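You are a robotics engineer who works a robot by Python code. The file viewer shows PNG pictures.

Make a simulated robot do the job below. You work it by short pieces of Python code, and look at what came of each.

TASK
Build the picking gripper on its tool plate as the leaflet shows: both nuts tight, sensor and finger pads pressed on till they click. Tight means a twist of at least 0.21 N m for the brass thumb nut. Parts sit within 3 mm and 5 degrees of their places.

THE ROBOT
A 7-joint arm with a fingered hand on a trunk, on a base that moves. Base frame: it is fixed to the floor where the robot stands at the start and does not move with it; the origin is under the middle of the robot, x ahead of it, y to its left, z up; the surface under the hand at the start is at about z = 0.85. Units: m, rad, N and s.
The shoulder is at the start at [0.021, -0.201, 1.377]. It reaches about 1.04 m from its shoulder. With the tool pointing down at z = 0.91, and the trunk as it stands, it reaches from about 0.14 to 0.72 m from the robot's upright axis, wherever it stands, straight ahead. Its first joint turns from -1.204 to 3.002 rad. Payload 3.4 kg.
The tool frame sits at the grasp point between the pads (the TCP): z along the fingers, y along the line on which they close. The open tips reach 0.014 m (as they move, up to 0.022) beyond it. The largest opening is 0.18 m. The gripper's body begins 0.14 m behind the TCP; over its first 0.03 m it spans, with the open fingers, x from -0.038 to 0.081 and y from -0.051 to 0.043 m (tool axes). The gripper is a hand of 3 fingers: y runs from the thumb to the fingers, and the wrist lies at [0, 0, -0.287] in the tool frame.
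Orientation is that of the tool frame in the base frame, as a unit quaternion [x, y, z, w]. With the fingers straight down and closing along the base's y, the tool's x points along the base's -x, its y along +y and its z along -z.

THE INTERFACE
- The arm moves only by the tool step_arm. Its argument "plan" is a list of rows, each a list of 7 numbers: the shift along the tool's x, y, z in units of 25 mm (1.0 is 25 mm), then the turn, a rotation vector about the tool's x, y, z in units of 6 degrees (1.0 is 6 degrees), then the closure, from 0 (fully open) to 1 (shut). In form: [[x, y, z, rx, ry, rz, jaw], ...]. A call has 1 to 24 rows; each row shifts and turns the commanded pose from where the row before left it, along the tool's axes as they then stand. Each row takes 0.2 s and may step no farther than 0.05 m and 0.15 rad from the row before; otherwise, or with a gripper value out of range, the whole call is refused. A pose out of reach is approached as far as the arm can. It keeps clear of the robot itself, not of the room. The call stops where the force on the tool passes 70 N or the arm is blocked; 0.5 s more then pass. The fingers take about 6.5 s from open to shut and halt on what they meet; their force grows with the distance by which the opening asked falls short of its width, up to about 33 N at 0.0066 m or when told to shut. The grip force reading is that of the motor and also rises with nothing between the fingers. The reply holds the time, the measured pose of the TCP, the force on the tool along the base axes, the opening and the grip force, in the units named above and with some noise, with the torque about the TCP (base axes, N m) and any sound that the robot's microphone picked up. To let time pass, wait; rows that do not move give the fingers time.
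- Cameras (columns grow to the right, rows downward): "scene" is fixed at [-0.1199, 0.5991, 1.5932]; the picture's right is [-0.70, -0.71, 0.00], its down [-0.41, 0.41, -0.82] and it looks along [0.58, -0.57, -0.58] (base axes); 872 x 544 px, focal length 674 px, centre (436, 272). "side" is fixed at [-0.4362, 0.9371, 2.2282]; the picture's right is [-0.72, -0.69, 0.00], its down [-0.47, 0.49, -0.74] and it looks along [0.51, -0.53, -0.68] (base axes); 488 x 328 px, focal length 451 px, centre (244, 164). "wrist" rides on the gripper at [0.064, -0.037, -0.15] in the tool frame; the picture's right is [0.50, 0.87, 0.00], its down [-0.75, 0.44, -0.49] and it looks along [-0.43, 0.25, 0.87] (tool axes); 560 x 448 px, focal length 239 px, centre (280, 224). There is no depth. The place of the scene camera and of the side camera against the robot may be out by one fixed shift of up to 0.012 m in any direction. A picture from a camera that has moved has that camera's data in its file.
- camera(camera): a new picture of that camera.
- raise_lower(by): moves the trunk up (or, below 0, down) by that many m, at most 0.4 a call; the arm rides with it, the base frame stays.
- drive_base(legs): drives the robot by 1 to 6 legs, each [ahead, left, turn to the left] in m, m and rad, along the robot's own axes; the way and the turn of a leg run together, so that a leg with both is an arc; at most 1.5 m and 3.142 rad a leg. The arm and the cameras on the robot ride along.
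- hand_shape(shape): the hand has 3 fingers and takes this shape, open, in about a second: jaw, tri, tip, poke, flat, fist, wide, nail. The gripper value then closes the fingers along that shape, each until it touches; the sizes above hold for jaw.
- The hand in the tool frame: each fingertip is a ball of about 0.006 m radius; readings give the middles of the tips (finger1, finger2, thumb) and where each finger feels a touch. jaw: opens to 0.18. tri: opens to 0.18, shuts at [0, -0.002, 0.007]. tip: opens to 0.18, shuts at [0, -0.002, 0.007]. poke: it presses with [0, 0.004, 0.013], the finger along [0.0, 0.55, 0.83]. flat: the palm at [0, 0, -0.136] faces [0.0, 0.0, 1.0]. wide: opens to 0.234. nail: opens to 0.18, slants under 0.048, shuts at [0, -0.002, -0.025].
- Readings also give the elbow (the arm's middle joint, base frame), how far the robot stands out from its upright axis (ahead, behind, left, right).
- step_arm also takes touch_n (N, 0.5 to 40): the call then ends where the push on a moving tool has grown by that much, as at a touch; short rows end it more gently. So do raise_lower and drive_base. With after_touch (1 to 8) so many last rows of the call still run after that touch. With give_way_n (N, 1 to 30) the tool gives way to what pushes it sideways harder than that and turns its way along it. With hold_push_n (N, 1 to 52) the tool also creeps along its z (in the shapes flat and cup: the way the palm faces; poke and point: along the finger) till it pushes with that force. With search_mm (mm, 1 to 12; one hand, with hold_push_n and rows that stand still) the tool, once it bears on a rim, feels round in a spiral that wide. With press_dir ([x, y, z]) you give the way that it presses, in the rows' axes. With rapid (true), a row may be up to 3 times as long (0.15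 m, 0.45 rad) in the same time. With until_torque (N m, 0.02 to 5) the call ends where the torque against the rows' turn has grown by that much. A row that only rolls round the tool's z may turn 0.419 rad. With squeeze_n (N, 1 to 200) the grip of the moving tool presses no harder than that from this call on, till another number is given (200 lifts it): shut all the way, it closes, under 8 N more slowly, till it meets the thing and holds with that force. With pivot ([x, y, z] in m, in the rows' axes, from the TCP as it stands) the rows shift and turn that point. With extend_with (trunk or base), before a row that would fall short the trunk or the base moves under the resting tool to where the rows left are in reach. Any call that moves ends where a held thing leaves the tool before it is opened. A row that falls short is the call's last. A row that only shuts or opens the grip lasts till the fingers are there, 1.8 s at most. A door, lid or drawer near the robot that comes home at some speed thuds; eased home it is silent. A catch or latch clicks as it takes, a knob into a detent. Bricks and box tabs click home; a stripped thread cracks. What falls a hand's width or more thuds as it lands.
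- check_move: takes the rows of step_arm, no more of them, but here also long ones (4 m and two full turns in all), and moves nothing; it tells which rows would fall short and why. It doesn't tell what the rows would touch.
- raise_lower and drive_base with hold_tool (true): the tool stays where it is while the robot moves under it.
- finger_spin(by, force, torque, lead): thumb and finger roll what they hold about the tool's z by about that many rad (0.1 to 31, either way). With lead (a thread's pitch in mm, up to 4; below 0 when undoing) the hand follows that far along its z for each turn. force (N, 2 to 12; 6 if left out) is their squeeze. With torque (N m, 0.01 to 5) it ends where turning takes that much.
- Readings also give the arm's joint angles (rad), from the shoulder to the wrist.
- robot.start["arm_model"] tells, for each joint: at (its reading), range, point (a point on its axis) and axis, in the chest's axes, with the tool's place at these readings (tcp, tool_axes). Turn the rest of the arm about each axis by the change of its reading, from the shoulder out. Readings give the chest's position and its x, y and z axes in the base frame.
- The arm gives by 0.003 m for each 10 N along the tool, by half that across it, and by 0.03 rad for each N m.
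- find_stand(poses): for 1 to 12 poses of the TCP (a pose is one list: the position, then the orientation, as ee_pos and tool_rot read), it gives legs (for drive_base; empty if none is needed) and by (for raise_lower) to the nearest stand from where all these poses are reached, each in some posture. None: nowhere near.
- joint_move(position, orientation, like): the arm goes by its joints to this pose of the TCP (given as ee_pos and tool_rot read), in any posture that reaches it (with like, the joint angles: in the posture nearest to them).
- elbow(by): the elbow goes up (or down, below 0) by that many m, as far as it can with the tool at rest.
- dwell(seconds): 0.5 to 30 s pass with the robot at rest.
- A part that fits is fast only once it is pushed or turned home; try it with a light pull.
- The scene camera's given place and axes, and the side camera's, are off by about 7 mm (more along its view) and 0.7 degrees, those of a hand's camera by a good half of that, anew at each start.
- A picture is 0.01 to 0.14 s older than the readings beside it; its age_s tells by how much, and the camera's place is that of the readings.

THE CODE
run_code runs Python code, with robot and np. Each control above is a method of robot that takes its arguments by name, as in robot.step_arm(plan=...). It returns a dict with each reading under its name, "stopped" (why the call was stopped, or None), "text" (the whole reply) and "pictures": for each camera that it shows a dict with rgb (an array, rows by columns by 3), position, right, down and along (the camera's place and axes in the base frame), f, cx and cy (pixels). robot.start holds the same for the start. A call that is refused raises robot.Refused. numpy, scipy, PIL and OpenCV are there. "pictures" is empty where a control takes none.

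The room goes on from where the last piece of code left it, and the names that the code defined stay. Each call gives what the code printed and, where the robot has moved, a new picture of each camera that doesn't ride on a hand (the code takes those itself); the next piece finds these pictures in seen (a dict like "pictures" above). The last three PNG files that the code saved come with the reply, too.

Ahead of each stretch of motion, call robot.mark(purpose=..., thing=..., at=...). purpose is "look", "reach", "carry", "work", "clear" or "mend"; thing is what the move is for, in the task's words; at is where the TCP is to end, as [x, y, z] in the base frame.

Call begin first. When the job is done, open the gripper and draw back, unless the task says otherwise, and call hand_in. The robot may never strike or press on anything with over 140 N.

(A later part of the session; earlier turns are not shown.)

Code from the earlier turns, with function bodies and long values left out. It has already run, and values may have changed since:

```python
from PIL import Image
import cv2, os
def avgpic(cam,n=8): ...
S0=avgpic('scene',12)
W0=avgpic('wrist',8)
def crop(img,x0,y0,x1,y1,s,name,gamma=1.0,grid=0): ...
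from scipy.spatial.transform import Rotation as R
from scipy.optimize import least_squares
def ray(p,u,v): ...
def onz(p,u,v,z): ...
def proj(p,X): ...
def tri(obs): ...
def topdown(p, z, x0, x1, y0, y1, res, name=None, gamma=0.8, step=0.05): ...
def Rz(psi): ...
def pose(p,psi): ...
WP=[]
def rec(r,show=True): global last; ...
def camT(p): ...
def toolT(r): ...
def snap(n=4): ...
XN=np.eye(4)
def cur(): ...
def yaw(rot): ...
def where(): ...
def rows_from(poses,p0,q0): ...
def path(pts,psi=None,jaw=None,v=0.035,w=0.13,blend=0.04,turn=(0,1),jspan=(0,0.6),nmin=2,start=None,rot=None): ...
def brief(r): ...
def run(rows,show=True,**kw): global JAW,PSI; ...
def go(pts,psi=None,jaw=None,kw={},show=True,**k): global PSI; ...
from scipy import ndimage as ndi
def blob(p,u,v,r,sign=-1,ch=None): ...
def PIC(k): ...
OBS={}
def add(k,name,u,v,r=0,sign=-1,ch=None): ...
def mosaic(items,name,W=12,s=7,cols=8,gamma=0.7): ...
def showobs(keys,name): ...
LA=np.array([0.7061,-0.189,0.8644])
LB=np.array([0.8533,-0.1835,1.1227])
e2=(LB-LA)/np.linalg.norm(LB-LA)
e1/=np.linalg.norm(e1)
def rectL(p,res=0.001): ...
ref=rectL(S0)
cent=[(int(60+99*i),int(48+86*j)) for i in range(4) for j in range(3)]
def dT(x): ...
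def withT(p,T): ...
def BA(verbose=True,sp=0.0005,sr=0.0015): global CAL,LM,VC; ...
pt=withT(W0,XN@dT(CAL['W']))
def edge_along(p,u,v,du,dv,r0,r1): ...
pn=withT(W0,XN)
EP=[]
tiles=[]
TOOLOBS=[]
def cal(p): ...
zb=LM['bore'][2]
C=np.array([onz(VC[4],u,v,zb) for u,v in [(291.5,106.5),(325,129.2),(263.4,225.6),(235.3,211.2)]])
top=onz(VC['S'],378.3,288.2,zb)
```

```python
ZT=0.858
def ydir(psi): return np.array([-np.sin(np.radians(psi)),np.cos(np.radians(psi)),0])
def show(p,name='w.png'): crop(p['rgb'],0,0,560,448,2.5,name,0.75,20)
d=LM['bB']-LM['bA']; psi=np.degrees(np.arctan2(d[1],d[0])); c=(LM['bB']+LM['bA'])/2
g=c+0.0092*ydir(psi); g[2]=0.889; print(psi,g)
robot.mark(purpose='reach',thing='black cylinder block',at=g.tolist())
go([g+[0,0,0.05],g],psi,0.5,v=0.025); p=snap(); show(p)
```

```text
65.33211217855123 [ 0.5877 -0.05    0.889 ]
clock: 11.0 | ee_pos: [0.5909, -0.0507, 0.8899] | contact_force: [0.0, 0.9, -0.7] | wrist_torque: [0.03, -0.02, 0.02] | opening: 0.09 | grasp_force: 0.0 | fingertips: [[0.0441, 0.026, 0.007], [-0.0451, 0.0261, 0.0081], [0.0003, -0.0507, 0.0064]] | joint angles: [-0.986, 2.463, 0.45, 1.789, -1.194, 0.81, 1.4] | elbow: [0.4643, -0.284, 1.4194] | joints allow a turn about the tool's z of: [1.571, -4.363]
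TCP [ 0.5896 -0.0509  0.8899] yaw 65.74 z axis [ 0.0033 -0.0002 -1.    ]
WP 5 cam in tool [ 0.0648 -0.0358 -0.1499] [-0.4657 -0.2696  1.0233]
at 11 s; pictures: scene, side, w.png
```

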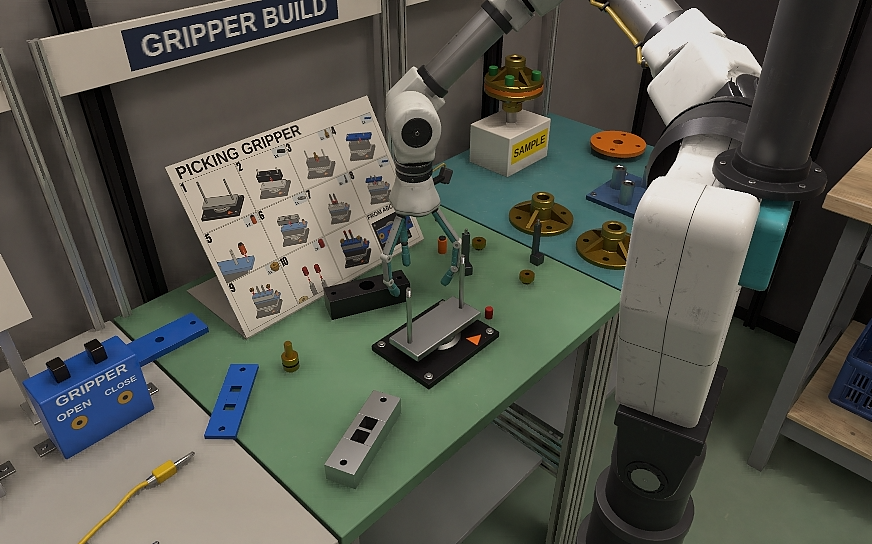

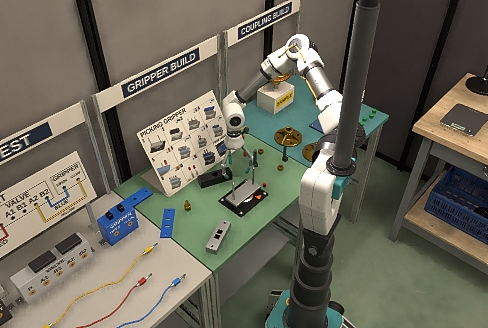

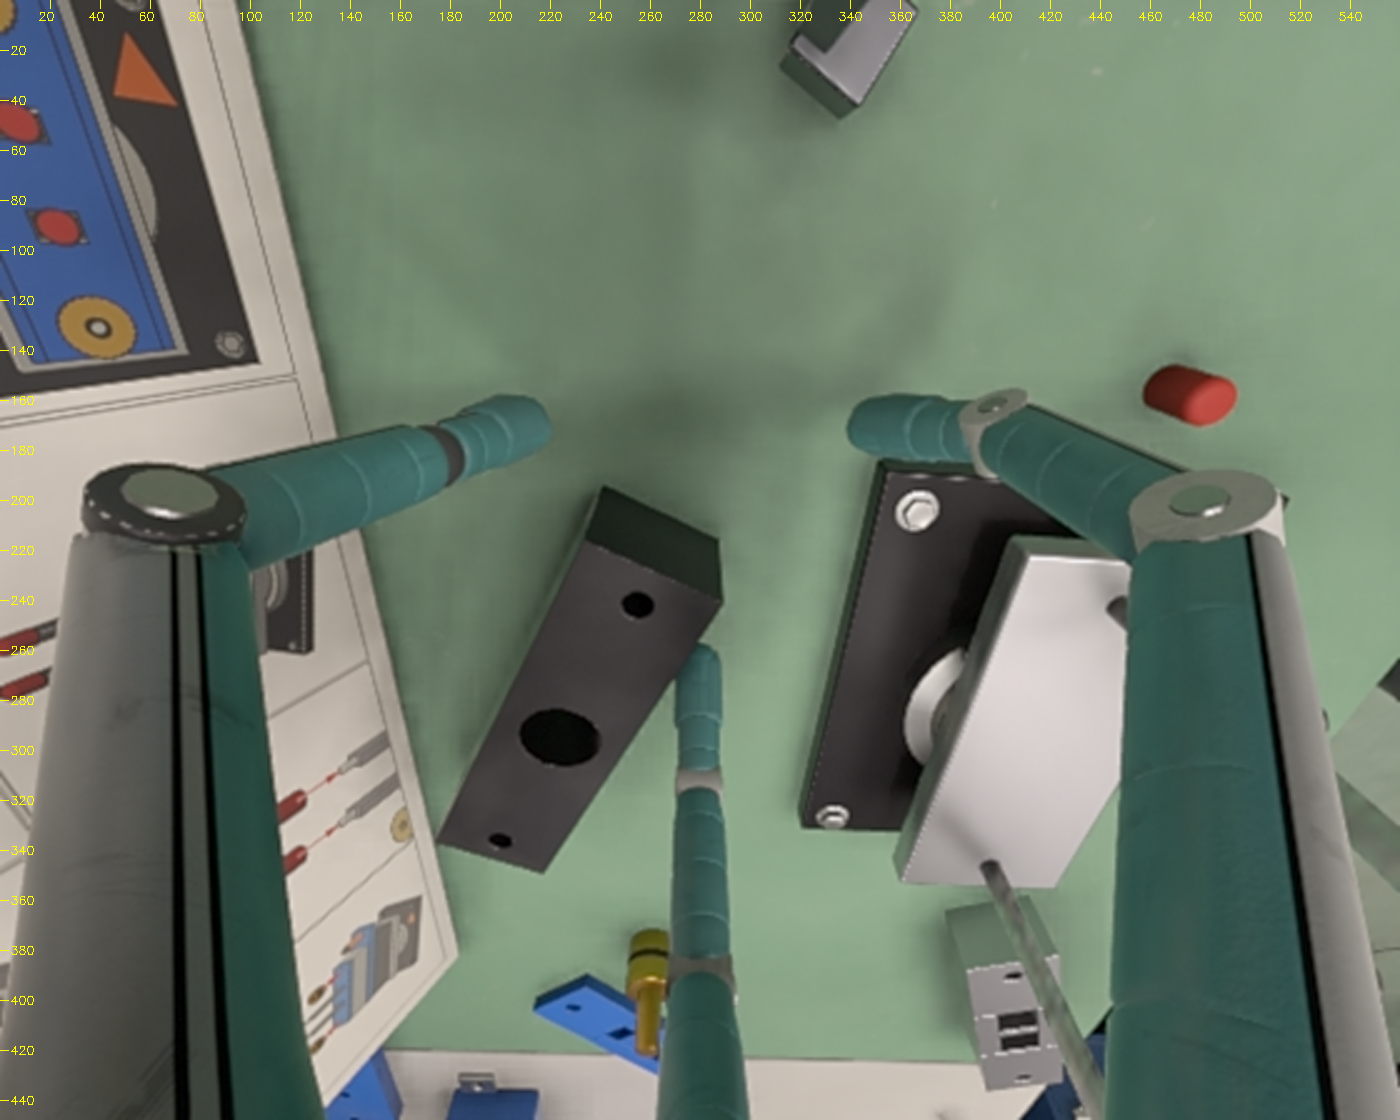

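```python
S1=cal(avgpic('scene',8)); p=cal(WP[5])
hs=[]
for (u,v,r) in [(255,241.7,6),(224,295,13),(200,336.2,3.5)]:
    b=blob(p,u,v,r); X=onz(p,*b,zb); us=proj(S1,X); hs.append(X); print(b,X,us)
d=hs[2]-hs[0]; print(np.linalg.norm(d),np.degrees(np.arctan2(d[1],d[0])))
for n in ['k2','k3','gA','gB','cA']: print(n,proj(p,LM[n]))
df=np.abs(S1['rgb']-S0['rgb']).sum(2); Image.fromarray(np.clip(df*3,0,255).astype(np.uint8)).save('m1.png')
crop(S1['rgb'],300,220,500,340,7,'m2.png',0.6,10);
```

```text
(np.float64(255.37955398483382), np.float64(241.9750432045554)) [ 0.6048 -0.0286  0.8975] [399.4136 277.4223]
(np.float64(223.89114618606283), np.float64(295.0093602825743)) [0.6279 0.0265 0.8975] [367.1239 284.9445]
(np.float64(200.37721867611825), np.float64(336.1651752603405)) [0.6505 0.0822 0.8975] [333.7523 292.9932]
0.11988089577483327 67.54548515940544
k2 [367.5202 205.0543]
k3 [333.4169 326.8013]
gA [406.1143 391.7172]
gB [409.7115 431.7693]
cA [229.8134 403.6687]
at 11 s; pictures: m1.png, m2.png
```

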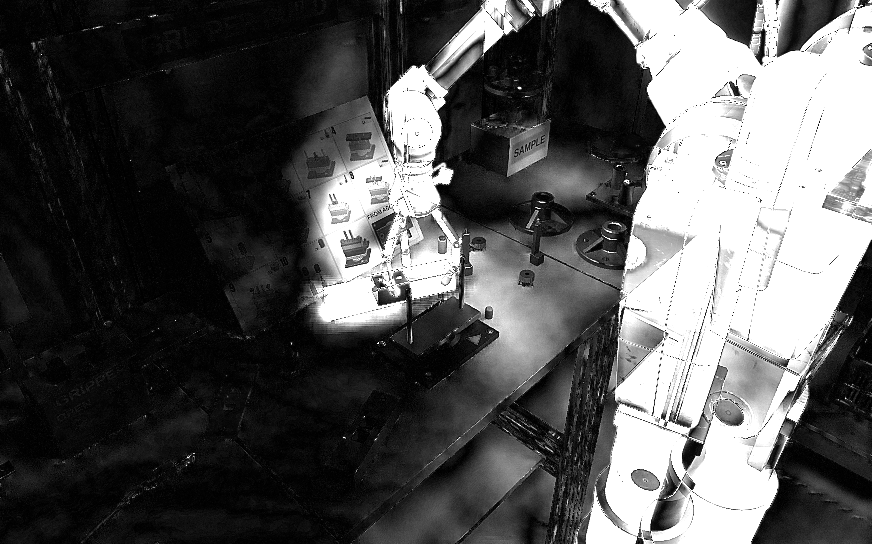

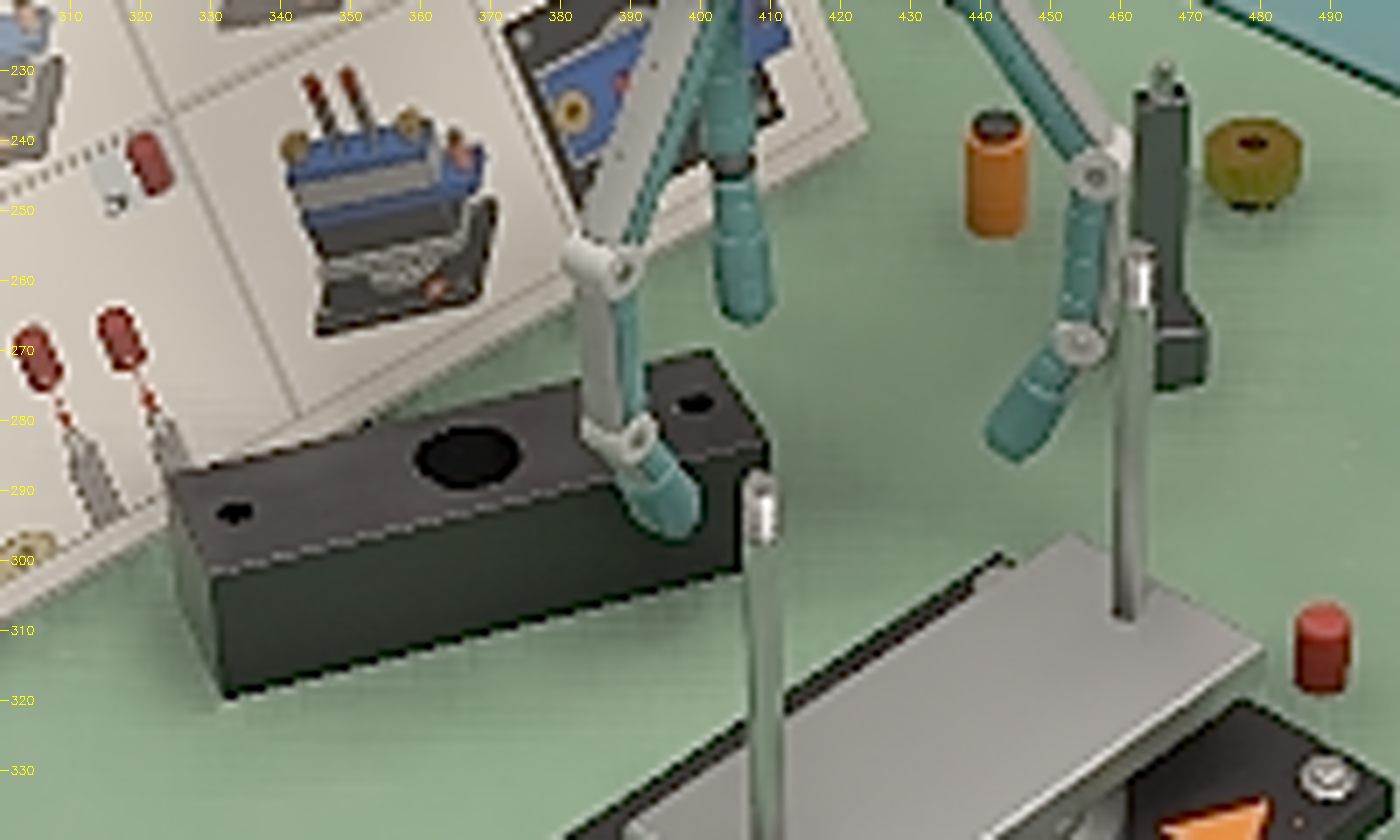

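```python
add(5,'k2',366.8,204.2,8,1); add(5,'k3',333,326.6,5.5,1); add(5,'cA',229.5,403,2.5)
psi=67.5; c=np.array([0.6278,0.0267,0.889]); g=c+0.0092*ydir(psi)
robot.mark(purpose='mend',thing='black cylinder block',at=g.tolist())
p0,_=cur()
go([p0+(g-p0)*0.25+0.005*ydir(psi),g],psi,0.5,v=0.02); p=snap(); show(p)
p=cal(p)
for X in hs: print(proj(p,X))
```

```text
clock: 13.1 | ee_pos: [0.6189, 0.0296, 0.8889] | contact_force: [0.5, 0.5, -0.1] | wrist_torque: [0.0, 0.01, 0.01] | opening: 0.0899 | grasp_force: 0.0 | fingertips: [[0.0441, 0.026, 0.007], [-0.0451, 0.0261, 0.0081], [0.0003, -0.0507, 0.0064]] | joint angles: [-1.15, 2.567, 0.679, 1.618, -1.196, 0.927, 1.431] | elbow: [0.4963, -0.2364, 1.3791] | joints allow a turn about the tool's z of: [0.0, 0.0]
TCP [0.618  0.0286 0.8893] yaw 67.13 z axis [ 0.0015  0.0038 -1.    ]
WP 6 cam in tool [ 0.0655 -0.0365 -0.1503] [-0.4659 -0.2704  1.0232]
[316.0056 129.5746]
[265.1994 212.5073]
[229.2677 273.0019]
at 13 s; pictures: scene, side, w.png
```

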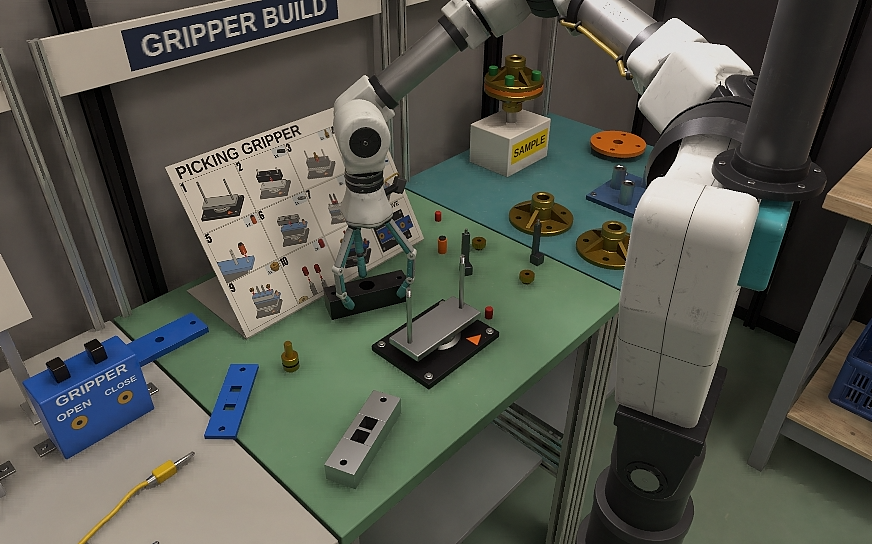

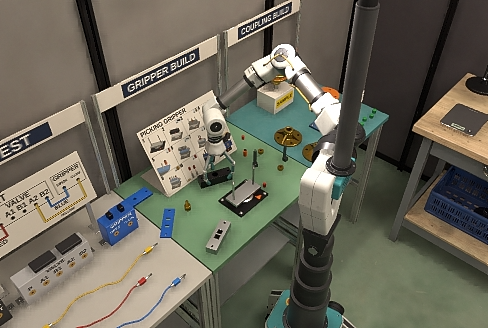

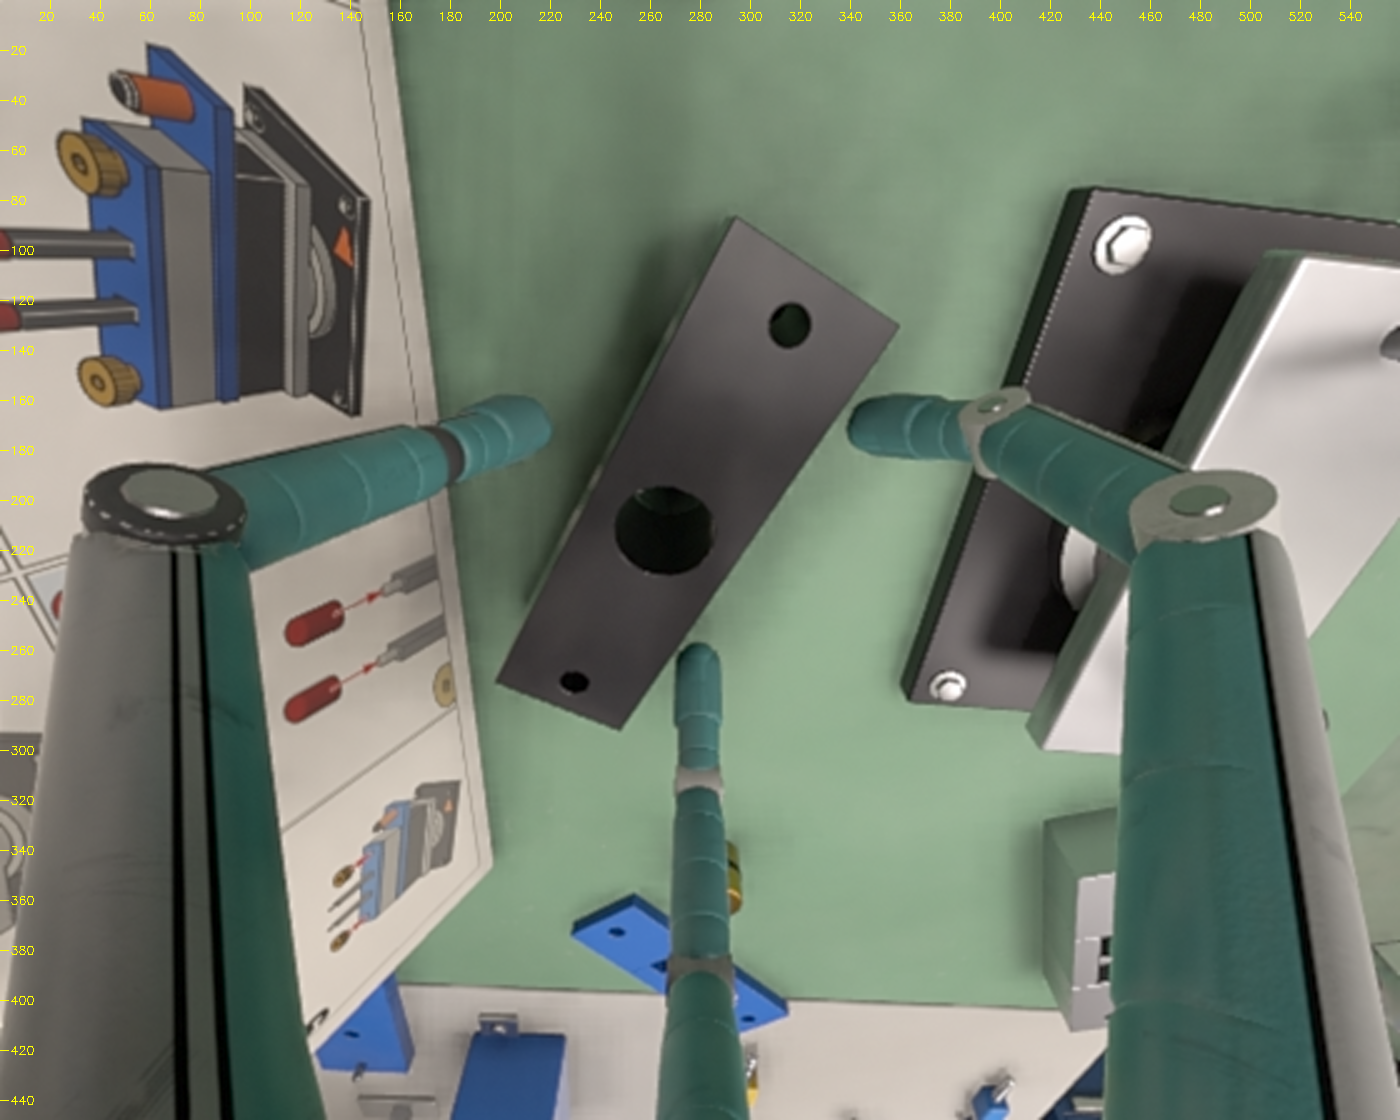

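```python
for k,L in [(5,[(255,241.7,6),(200,336.2,3.5)]),(6,[(316,130,8.5),(229.6,272.7,4.8)])]:
    add(k,'bA2',*L[0]); add(k,'bB2',*L[1])
OBS[('S','bA2')]=blob(S1,399.3,277.5,2.3); OBS[('S','bB2')]=blob(S1,333.5,293,2.3)
add(6,'k2',449.3,97.7,11,1); add(6,'k3',379,274.6,6.5,1); add(6,'cA',246.8,372.6,2.8); add(6,'cB',299.3,407.5,2.4)
robot.mark(purpose='reach',thing='black cylinder block',at=g.tolist())
run([[0,0,0,0,0,0,1.0]]*2,squeeze_n=20); where(); p=snap(); show(p)
```

```text
clock: 16.9 | ee_pos: [0.6183, 0.029, 0.8889] | contact_force: [-1.6, 0.8, 0.4] | mean force: [-0.71, 0.57, 0.22] | wrist_torque: [-0.02, -0.02, 0.01] | opening: 0.0485 | grasp_force: 19.4 | fingertips: [[0.0124, 0.0109, 0.0033], [-0.0057, 0.0124, 0.004], [0.0, -0.0397, 0.0074]] | touch: [[0.013, 0.0078, 0.0043], [-0.0054, 0.0082, 0.0045], [0.0003, -0.0365, 0.0066]] | joint angles: [-1.15, 2.567, 0.679, 1.618, -1.194, 0.923, 1.429] | elbow: [0.4914, -0.2354, 1.3822] | joints allow a turn about the tool's z of: [0.0, 0.0]
TCP [0.6184 0.0307 0.8881] yaw 67.21 z axis [-0.0004  0.0044 -1.    ]
WP 7 cam in tool [ 0.0624 -0.0365 -0.1492] [-0.4657 -0.2688  1.0223]
at 17 s; pictures: scene, side, w.png
```

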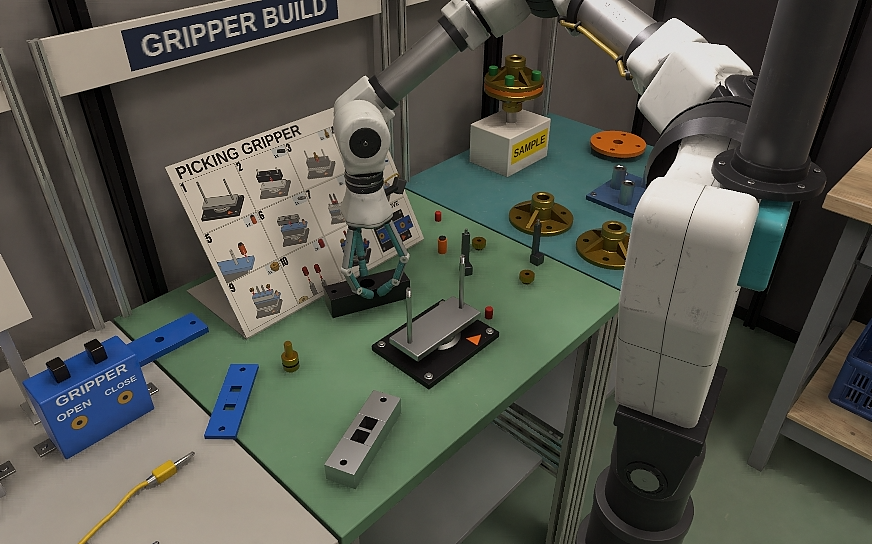

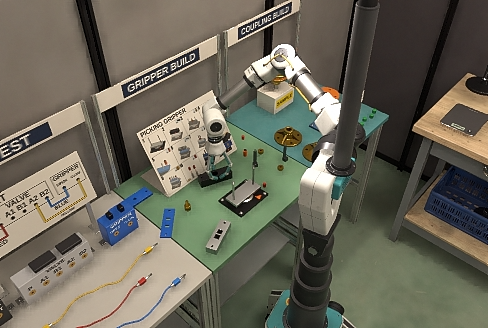

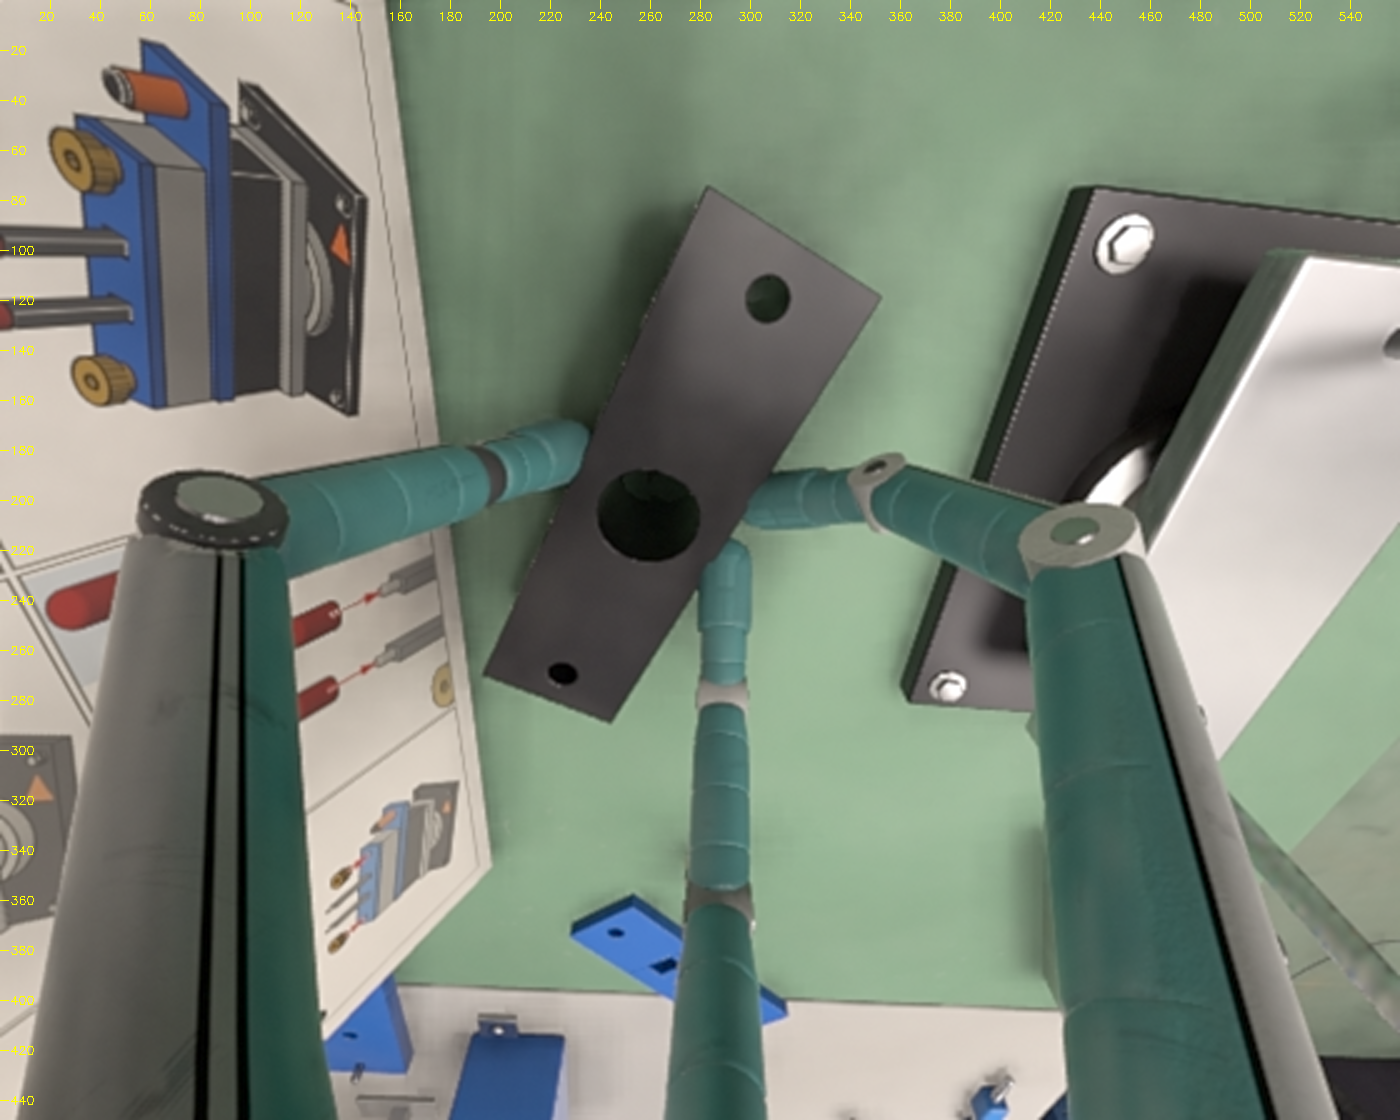

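```python
BA()
def seg(a,b,n,t0=0.06,t1=0.94):
    a,b=np.array(a,float),np.array(b,float); d=(b-a)/np.linalg.norm(b-a)
    return [np.r_[a+(b-a)*t,d] for t in np.linspace(t0,t1,n)]
def circ(c,r,n):
    return [np.r_[c[0]+r*np.cos(a),c[1]+r*np.sin(a),c[2],-np.sin(a),np.cos(a),0] for a in np.arange(n)*2*np.pi/n]
def rect(x0,x1,y0,y1,z,nx,ny,t0=0.06,t1=0.94):
    return seg([x0,y0,z],[x1,y0,z],nx,t0,t1)+seg([x1,y0,z],[x1,y1,z],ny,t0,t1)+seg([x1,y1,z],[x0,y1,z],nx,t0,t1)+seg([x0,y1,z],[x0,y0,z],ny,t0,t1)
def find_edges(p,uv,nrm,rng):
    s=np.arange(-rng-1.5,rng+1.5001,0.125); U=uv[:,0,None]+s*nrm[:,0,None]; V=uv[:,1,None]+s*nrm[:,1,None]
    a=cv2.remap(np.asarray(p['rgb'],np.float32),(U-.5).astype(np.float32),(V-.5).astype(np.float32),cv2.INTER_CUBIC,borderMode=cv2.BORDER_REPLICATE)
    g=np.linalg.norm(ndi.gaussian_filter1d(a,4,axis=1,order=1,mode='nearest'),axis=2)*8
    pk=np.zeros_like(g); pk[:,1:-1]=g[:,1:-1]*((g[:,1:-1]>=g[:,2:])&(g[:,1:-1]>=g[:,:-2])); pk[:,np.abs(s)>rng]=0
    i=(np.sqrt(pk)*np.exp(-.5*(s/rng)**2)).argmax(1); gm=pk[np.arange(len(i)),i]
    H,W=p['rgb'].shape[:2]
    ok=(gm>5)&(uv[:,0]>2)&(uv[:,0]<W-2)&(uv[:,1]>2)&(uv[:,1]<H-2)
    return uv+s[i,None]*nrm,ok
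def fit(model,T0,views,par=(),free=(0,1,2,3,4,5),rngs=(6,4,2.5,1.5,1.2),fixpar=False,prior=None,wts=None,quiet=False):
    # model(par,T,view)->Nx6 points and tangents in the thing's frame
    T=T0.copy(); par=np.array(par,float); free=list(free); npar=0 if fixpar else len(par); x=np.zeros(len(free)+npar)
    def un(x):
        d=np.zeros(6); d[free]=x[:len(free)]; return T0@dT(d),(par+x[len(free):] if npar else par)
    def pr(T,q,p):
        M=np.array(model(q,T,p)); X=M[:,:3]@T[:3,:3].T+T[:3,3]; uv=proj(p,X); t=proj(p,X+1e-4*M[:,3:]@T[:3,:3].T)-uv
        t/=np.linalg.norm(t,axis=1)[:,None]; return uv,np.stack([t[:,1],-t[:,0]],1)
    for rng in rngs:
        T,q=un(x); E=[]
        for p in views:
            uv,n=pr(T,q,p); e,ok=find_edges(p,uv,n,rng if p['f']<300 else min(rng,2.5)); E.append((e,n,ok))
        def f(x):
            T,q=un(x); r=[(((pr(T,q,p)[0]-e)*n).sum(1))[ok]*(1 if wts is None else wts[i]) for i,(p,(e,n,ok)) in enumerate(zip(views,E))]
            if prior is not None: r.append(x/np.array(prior)*0.3)
            return np.concatenate(r)
        s=least_squares(f,x,loss='cauchy',f_scale=max(0.3,rng/5),x_scale=1e-3); x=s.x
    T,q=un(x)
    if not quiet: print('fit: n',len(s.fun),'med %.2f'%np.median(np.abs(s.fun)),'par',q if npar else '')
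    return T,q
def overlay(model,T,par,p,name=None,s=None,m=14,gamma=0.65,size=900,extra=()):
    M=np.array(model(par,T,p)); uv=proj(p,M[:,:3]@T[:3,:3].T+T[:3,3]); H,W=p['rgb'].shape[:2]
    x0,y0=np.maximum(uv.min(0).astype(int)-m,0); x1,y1=np.minimum(uv.max(0).astype(int)+m,[W,H])
    s=s or max(1,int(size/max(x1-x0,y1-y0))); a=crop(p['rgb'],x0,y0,x1,y1,s,None,gamma,10)
    for u,v in uv: cv2.circle(a,(int((u-x0)*s),int((v-y0)*s)),1,(255,0,0),-1)
    for X in extra:
        u,v=proj(p,X); cv2.drawMarker(a,(int((u-x0)*s),int((v-y0)*s)),(0,255,255),0,9,1)
    if name: Image.fromarray(a).save(name)
    return a
def side(ims,name):
    H=max(a.shape[0] for a in ims); Image.fromarray(np.hstack([np.pad(a,((0,H-a.shape[0]),(0,4),(0,0))) for a in ims])).save(name)
def mkT(c,psi):
    T=np.eye(4); T[:3,3]=c; T[:3,:3]=R.from_euler('z',psi,degrees=True).as_matrix(); return T
def desc(T,n=''): print(n,'pos',T[:3,3],'yaw,pitch,roll',R.from_matrix(T[:3,:3]).as_euler('ZYX',degrees=True).round(2))
def m_black(q,T=None,p=None):
    L,W,s,rh,rb=q
    return rect(-L/2,L/2,-W/2,W/2,0,24,12)+circ([s/2,0,0],rh,16)+circ([-s/2,0,0],rh,16)+circ([0,0,0],rb,24)
zb=LM['bore'][2]
T4,qb=fit(m_black,mkT(LM['bore'],65.3),[VC[4],VC['S'],VC[3]],[0.143,0.043,0.1195,0.0045,0.0125],rngs=(2.5,1.5,1.2)); desc(T4)
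T6,q6=fit(m_black,mkT([0.6278,0.0267,zb],67.5),[VC[6]],qb,free=(0,1,3,4,5),rngs=(2.5,1.5,1.2)); desc(T6)
def pnp(p,Xs,uvs,T0):
    s=least_squares(lambda x:(proj(p,np.array(Xs)@(T0@dT(x))[:3,:3].T+(T0@dT(x))[:3,3])-np.array(uvs)).ravel(),np.zeros(6)); return T0@dT(s.x)
p7=cal(WP[7]); L,W=q6[:2]
T7=pnp(p7,[[-L/2,-W/2,0],[-L/2,W/2,0],[L/2,W/2,0],[L/2,-W/2,0]],[(283,74.5),(352.7,118.7),(244.7,289),(193.2,270)],T6)
T7,_=fit(m_black,T7,[p7],q6,fixpar=True,rngs=(2.5,1.5,1.2)); desc(T7)
S1=cal(avgpic('scene',6))
side([overlay(m_black,T7,q6,p7),overlay(m_black,T7,q6,S1,m=25)],'m1.png')
```

```text
W [-0.0007 -0.001  -0.0004 -0.0031  0.006   0.0026] [0.0003 0.001  0.002  0.0015 0.0017 0.002 ]
S [-0.0025 -0.0002 -0.0129 -0.0044  0.0018 -0.0009] [0.0026 0.0035 0.0023 0.0027 0.0023 0.0021]
D [-0.0074 -0.0046 -0.0076  0.0029 -0.0005 -0.0017]
[[ 0.0003  0.     -0.0001 -0.0011  0.001  -0.0003]
 [ 0.0001  0.0001 -0.0002 -0.0003  0.0008 -0.0004]
 [-0.0007 -0.0002  0.0003  0.0017 -0.0006 -0.0005]
 [ 0.0003 -0.0002 -0.0002  0.      0.0002 -0.0001]
 [ 0.0001  0.0001 -0.     -0.      0.0006  0.0003]
 [-0.      0.0001  0.0001 -0.0003 -0.0011  0.0005]]
S 34 rms 0.12 []
D 22 rms 0.11 []
0 22 rms 0.11 []
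2 24 rms 0.11 []
3 26 rms 0.17 []
4 16 rms 0.14 []
5 5 rms 0.11 []
6 6 rms 0.18 []
bA [ 0.5712 -0.1085  0.8973] [0.0004 0.001  0.0022]
bA2 [ 0.6046 -0.0279  0.8969] [0.0004 0.001  0.0022]
bB [0.6211 0.0002 0.8974] [0.0005 0.0011 0.0022]
bB2 [0.6503 0.0824 0.8973] [0.0005 0.0012 0.0022]
bore [ 0.5964 -0.0546  0.8974] [0.0005 0.0011 0.0022]
cA [0.6297 0.28   0.8655] [0.0008 0.0014 0.0023]
cB [0.5462 0.3655 0.865 ] [0.001  0.0014 0.0023]
f1 [ 0.573  -0.1657  0.9516] [0.0004 0.001  0.0022]
f2 [ 0.5013 -0.2857  0.9519] [0.0005 0.0009 0.0022]
gA [0.4104 0.1802 0.8873] [0.0008 0.0012 0.0022]
gB [0.3637 0.2901 0.8866] [0.001  0.0012 0.0022]
k1 [ 0.4148 -0.057   0.8705] [0.0005 0.001  0.0021]
k2 [ 0.521  -0.054   0.8701] [0.0005 0.0009 0.0021]
k3 [0.5161 0.0912 0.8708] [0.0006 0.0011 0.0022]
k4 [0.4105 0.0884 0.8704] [0.0007 0.001  0.0022]
lA [0.7808 0.2812 0.871 ] [0.0064 0.0029 0.0058]
lC [0.7775 0.3418 0.8731] [0.0061 0.0026 0.0056]
n1 [ 0.6083 -0.244   0.8758] [0.0006 0.001  0.0023]
n2 [ 0.4701 -0.2231  0.8753] [0.0006 0.0009 0.0021]
sL [0.4647 0.0762 1.0025] [0.0006 0.0011 0.0021]
sR [ 0.4674 -0.0424  1.0031] [0.0005 0.001  0.0021]
sen [ 0.6506 -0.1832  0.8893] [0.0005 0.0011 0.0022]
tri [ 0.419  -0.0255  0.8698] [0.0006 0.001  0.0021]
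fit: n 358 med 0.17 par [0.1447 0.0442 0.1197 0.0045 0.0133]
 pos [ 0.5964 -0.0543  0.8971] yaw,pitch,roll [65.14  0.14  0.01]
fit: n 127 med 0.10 par [0.1442 0.0435 0.1193 0.0047 0.0133]
 pos [0.6276 0.0272 0.8974] yaw,pitch,roll [67.48  0.1  -0.48]
fit: n 123 med 0.17 par 
 pos [0.6325 0.0248 0.8971] yaw,pitch,roll [68.86  0.08  0.02]
at 17 s; pictures: m1.png
```

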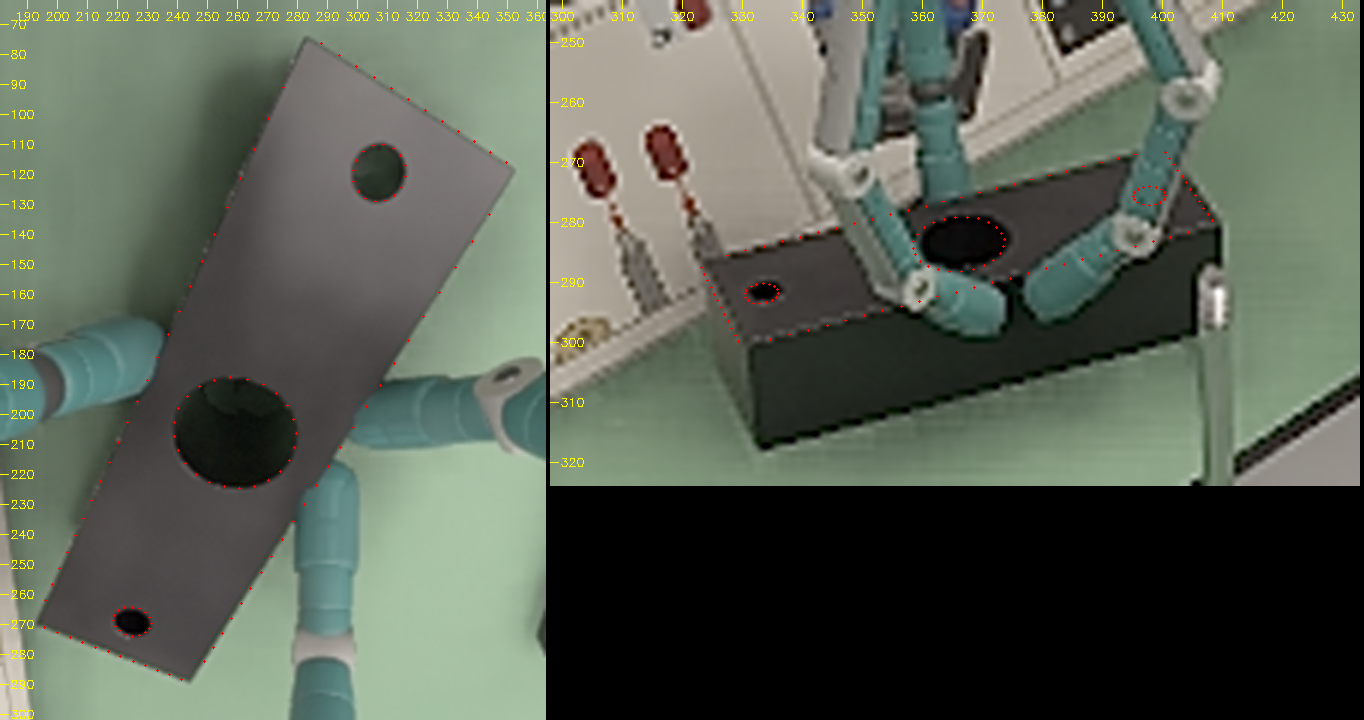

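```python
def cyl(c,r,z0,z1,n,T,p):
    o=(np.linalg.inv(T)@np.r_[p['position'],1])[:2]-np.array(c[:2]); D=np.linalg.norm(o); a0=np.arctan2(o[1],o[0]); da=np.arccos(min(0.99,r/D)); out=[]
    for a in (a0+da,a0-da):
        x,y=c[0]+r*np.cos(a),c[1]+r*np.sin(a); out+=seg([x,y,z0],[x,y,z1],n,0,1)
    return out
def m_plate(q,T,p):
    L,W,s,r=q
    return rect(-L/2,L/2,-W/2,W/2,0,14,6)+cyl([s/2,0],r,0.006,0.098,20,T,p)+cyl([-s/2,0],r,0.006,0.098,20,T,p)
vs=[VC[3],VC[4],VC['S'],VC[5],VC[2]]
TP,qp=fit(m_plate,mkT([0.466,0.017,0.901],91.3),vs,[0.148,0.06,0.1194,0.0036],free=(0,1,2,5),rngs=(3,2,1.5,1.2)); desc(TP)
side([overlay(m_plate,TP,qp,p,size=700) for p in vs[:3]],'m1.png')
def tool():
    p,q=cur(); T=np.eye(4); T[:3,:3]=q.as_matrix(); T[:3,3]=p; return T
G=np.linalg.inv(tool())@T7
def tcp_for(Tobj,G):
    T=Tobj@np.linalg.inv(G); return T[:3,3].copy(),R.from_matrix(T[:3,:3])
PA=np.degrees(np.arctan2(TP[1,0],TP[0,0]))
t,q=tcp_for(mkT([TP[0,3],TP[1,3],1.003+0.04+0.02],PA),G); print(t,yaw(q))
p0,_=cur(); mid=np.array([t[0]+0.07,t[1],t[2]+0.005])
rows=path([[p0[0]-0.01,p0[1],mid[2]],mid],yaw(q),v=0.025,turn=(0.2,1),blend=0.07); print(len(rows),robot.check_move(plan=rows)['text'])
robot.mark(purpose='carry',thing='black cylinder block',at=[t[0],t[1],0.932])
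run(rows); PSI=yaw(q); where(); p=cal(snap()); show(p)
```

```text
fit: n 498 med 0.19 par [0.1482 0.0625 0.1196 0.0038]
 pos [0.4658 0.0176 0.8982] yaw,pitch,roll [91.57  0.    0.  ]
[0.4506 0.0176 1.054 ] 89.91190259375897
12 every row is in reach
fingertips at the last pose, as now bent (base frame): [[0.511, 0.005, 1.055], [0.51, 0.024, 1.055], [0.561, 0.018, 1.052]]
clock: 19.9 | ee_pos: [0.5225, 0.0182, 1.0615] | contact_force: [-0.3, -0.1, -7.0] | wrist_torque: [-0.02, 0.06, -0.01] | opening: 0.0489 | grasp_force: 20.0 | fingertips: [[0.0151, 0.0096, 0.0044], [-0.0056, 0.0115, 0.0035], [-0.0002, -0.0402, 0.0075]] | touch: [[0.0133, 0.0073, 0.0037], [-0.0062, 0.0073, 0.0052], [0.0, -0.0373, 0.0073]] | joint angles: [-0.792, 2.414, 0.791, 1.955, -1.122, 1.201, 1.196] | elbow: [0.4255, -0.3024, 1.4686] | joints allow a turn about the tool's z of: [1.92, -4.189]
TCP [0.522  0.017  1.0619] yaw 89.70 z axis [-0.0036  0.0007 -1.    ]
WP 8 cam in tool [ 0.0651 -0.0369 -0.1503] [-0.4674 -0.2671  1.0234]
at 20 s; pictures: scene, side, m1.png, w.png
```

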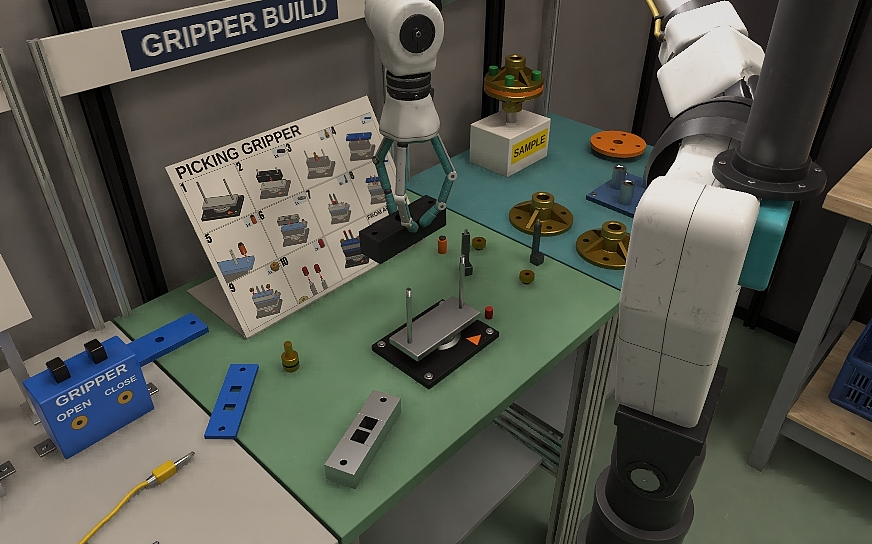

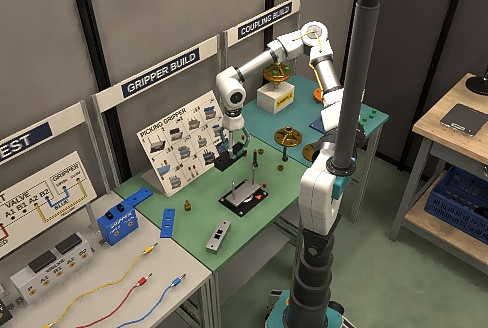

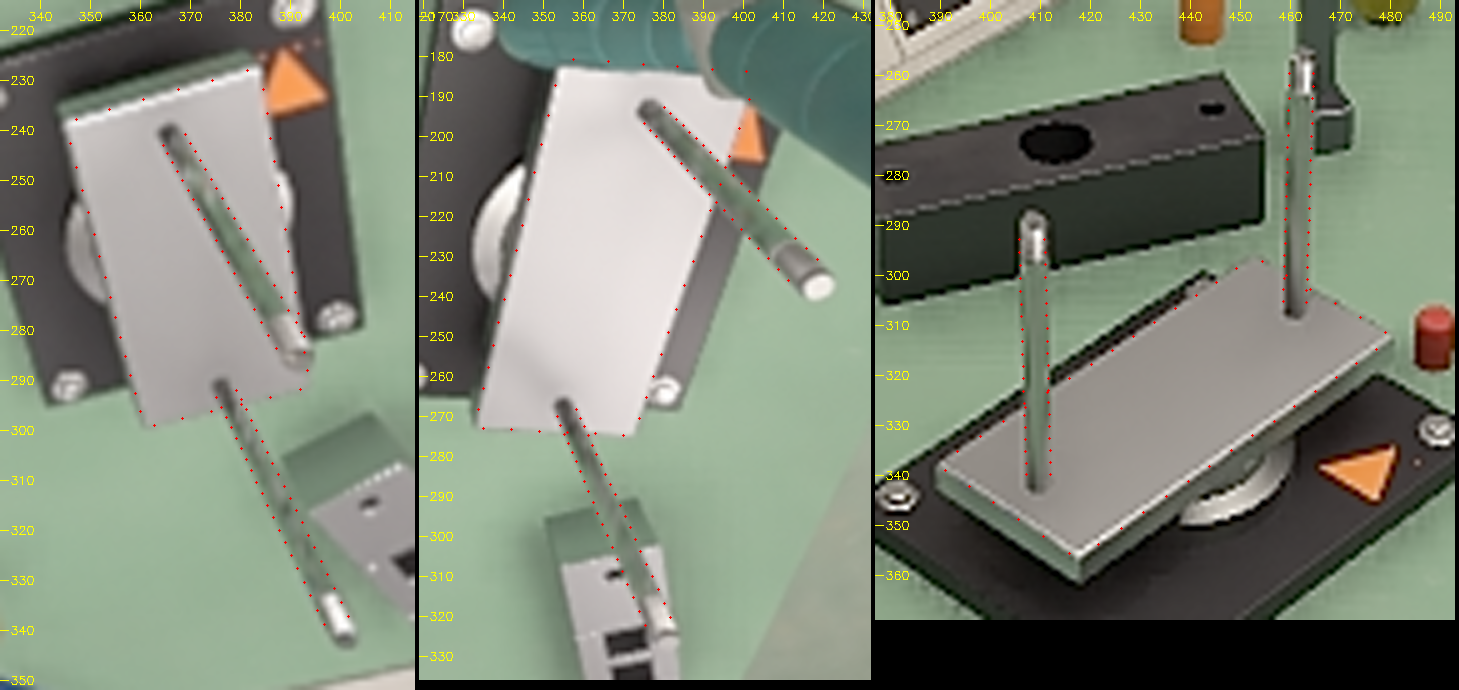

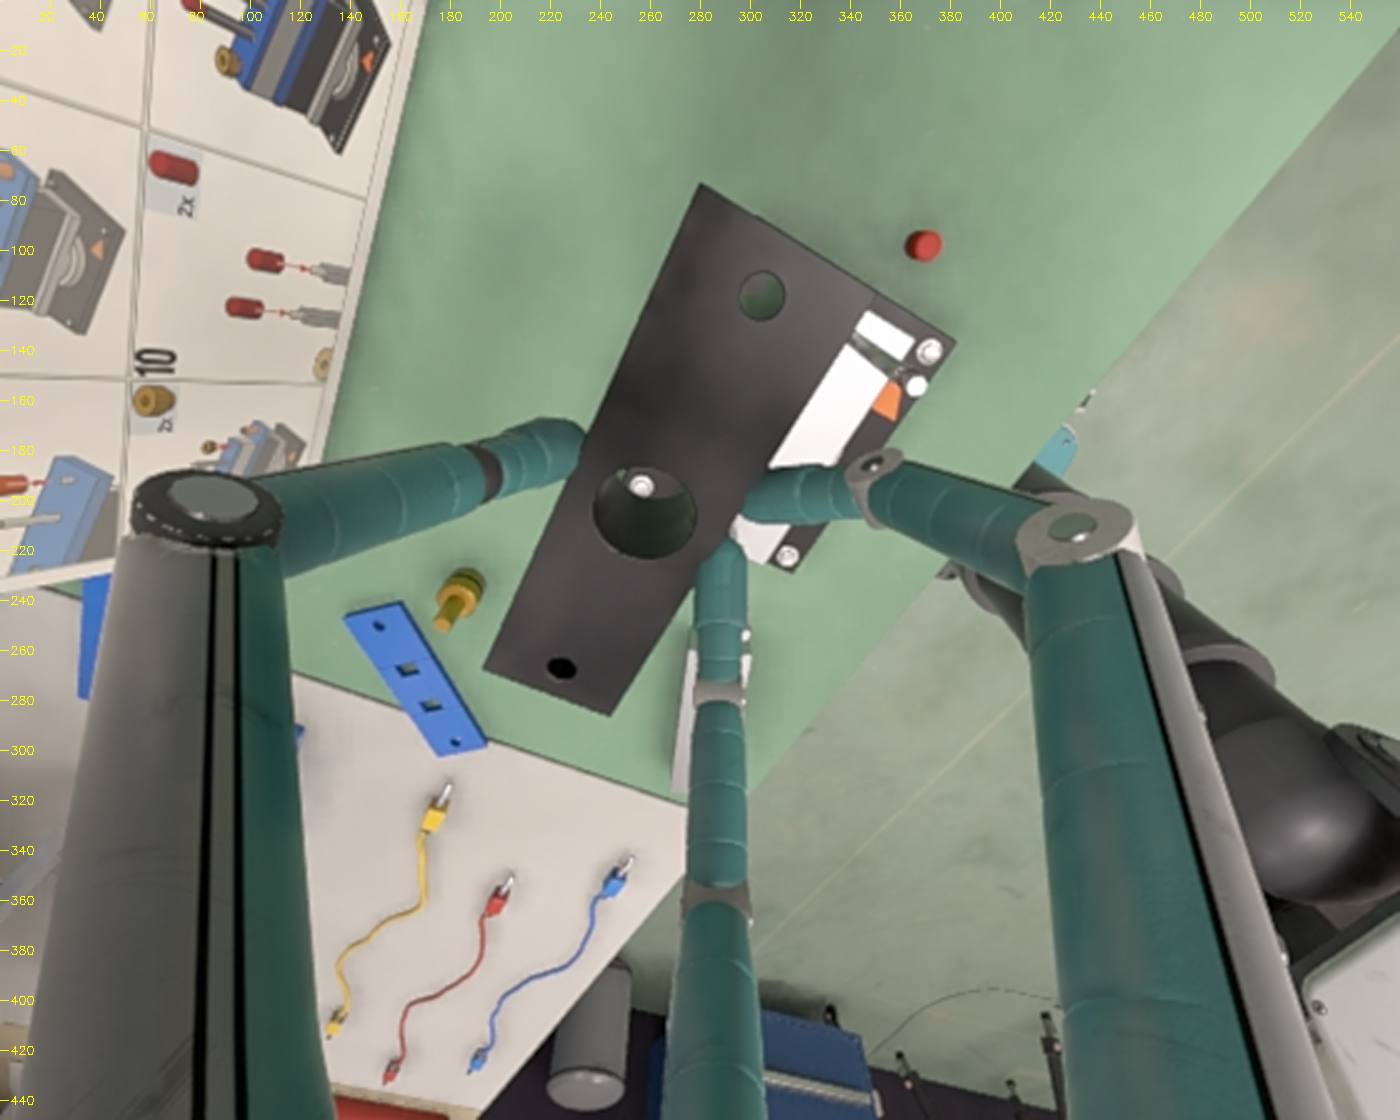

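```python
for a in [('sR',366.5,154.3,3.8,1),('k1',371.7,140.3,5,1),('k4',315,222,4.3,1),('k3',256.6,194.2,4.5,1),('cA',151.3,250.2,2.2),('cB',182.3,296.5)]: add(8,*a)
BA(False); print(CAL['W']); print(LM['sR'],LM['sL'],proj(VC[8],LM['sL']))
showobs([8],'m2.png')
vs=[VC[3],VC[4],VC['S'],VC[5],VC[2]]
TP,qp=fit(m_plate,TP,vs,qp,free=(0,1,2,5),rngs=(1.5,1.2)); desc(TP)
p=cal(WP[8]); T8,_=fit(m_black,tool()@G,[p],q6,fixpar=True,rngs=(4,2.5,1.5,1.2)); desc(T8)
G=np.linalg.inv(tool())@T8
S1=cal(avgpic('scene',6))
side([overlay(m_black,T8,q6,p,extra=[LM['sL'],LM['sR']],m=25),overlay(m_black,T8,q6,S1,m=25,size=600)],'m1.png')
```

```text
[-0.0008 -0.0009  0.0004 -0.0035  0.0067  0.0028]
[ 0.4675 -0.0419  1.0027] [0.4648 0.0767 1.0021] [297.2258 252.182 ]
fit: n 496 med 0.21 par [0.1481 0.0625 0.1196 0.0038]
 pos [0.4659 0.0181 0.8978] yaw,pitch,roll [91.59  0.    0.  ]
fit: n 127 med 0.19 par 
 pos [0.5381 0.0174 1.0699] yaw,pitch,roll [91.78  1.75 -0.8 ]
at 20 s; pictures: m2.png, m1.png
```

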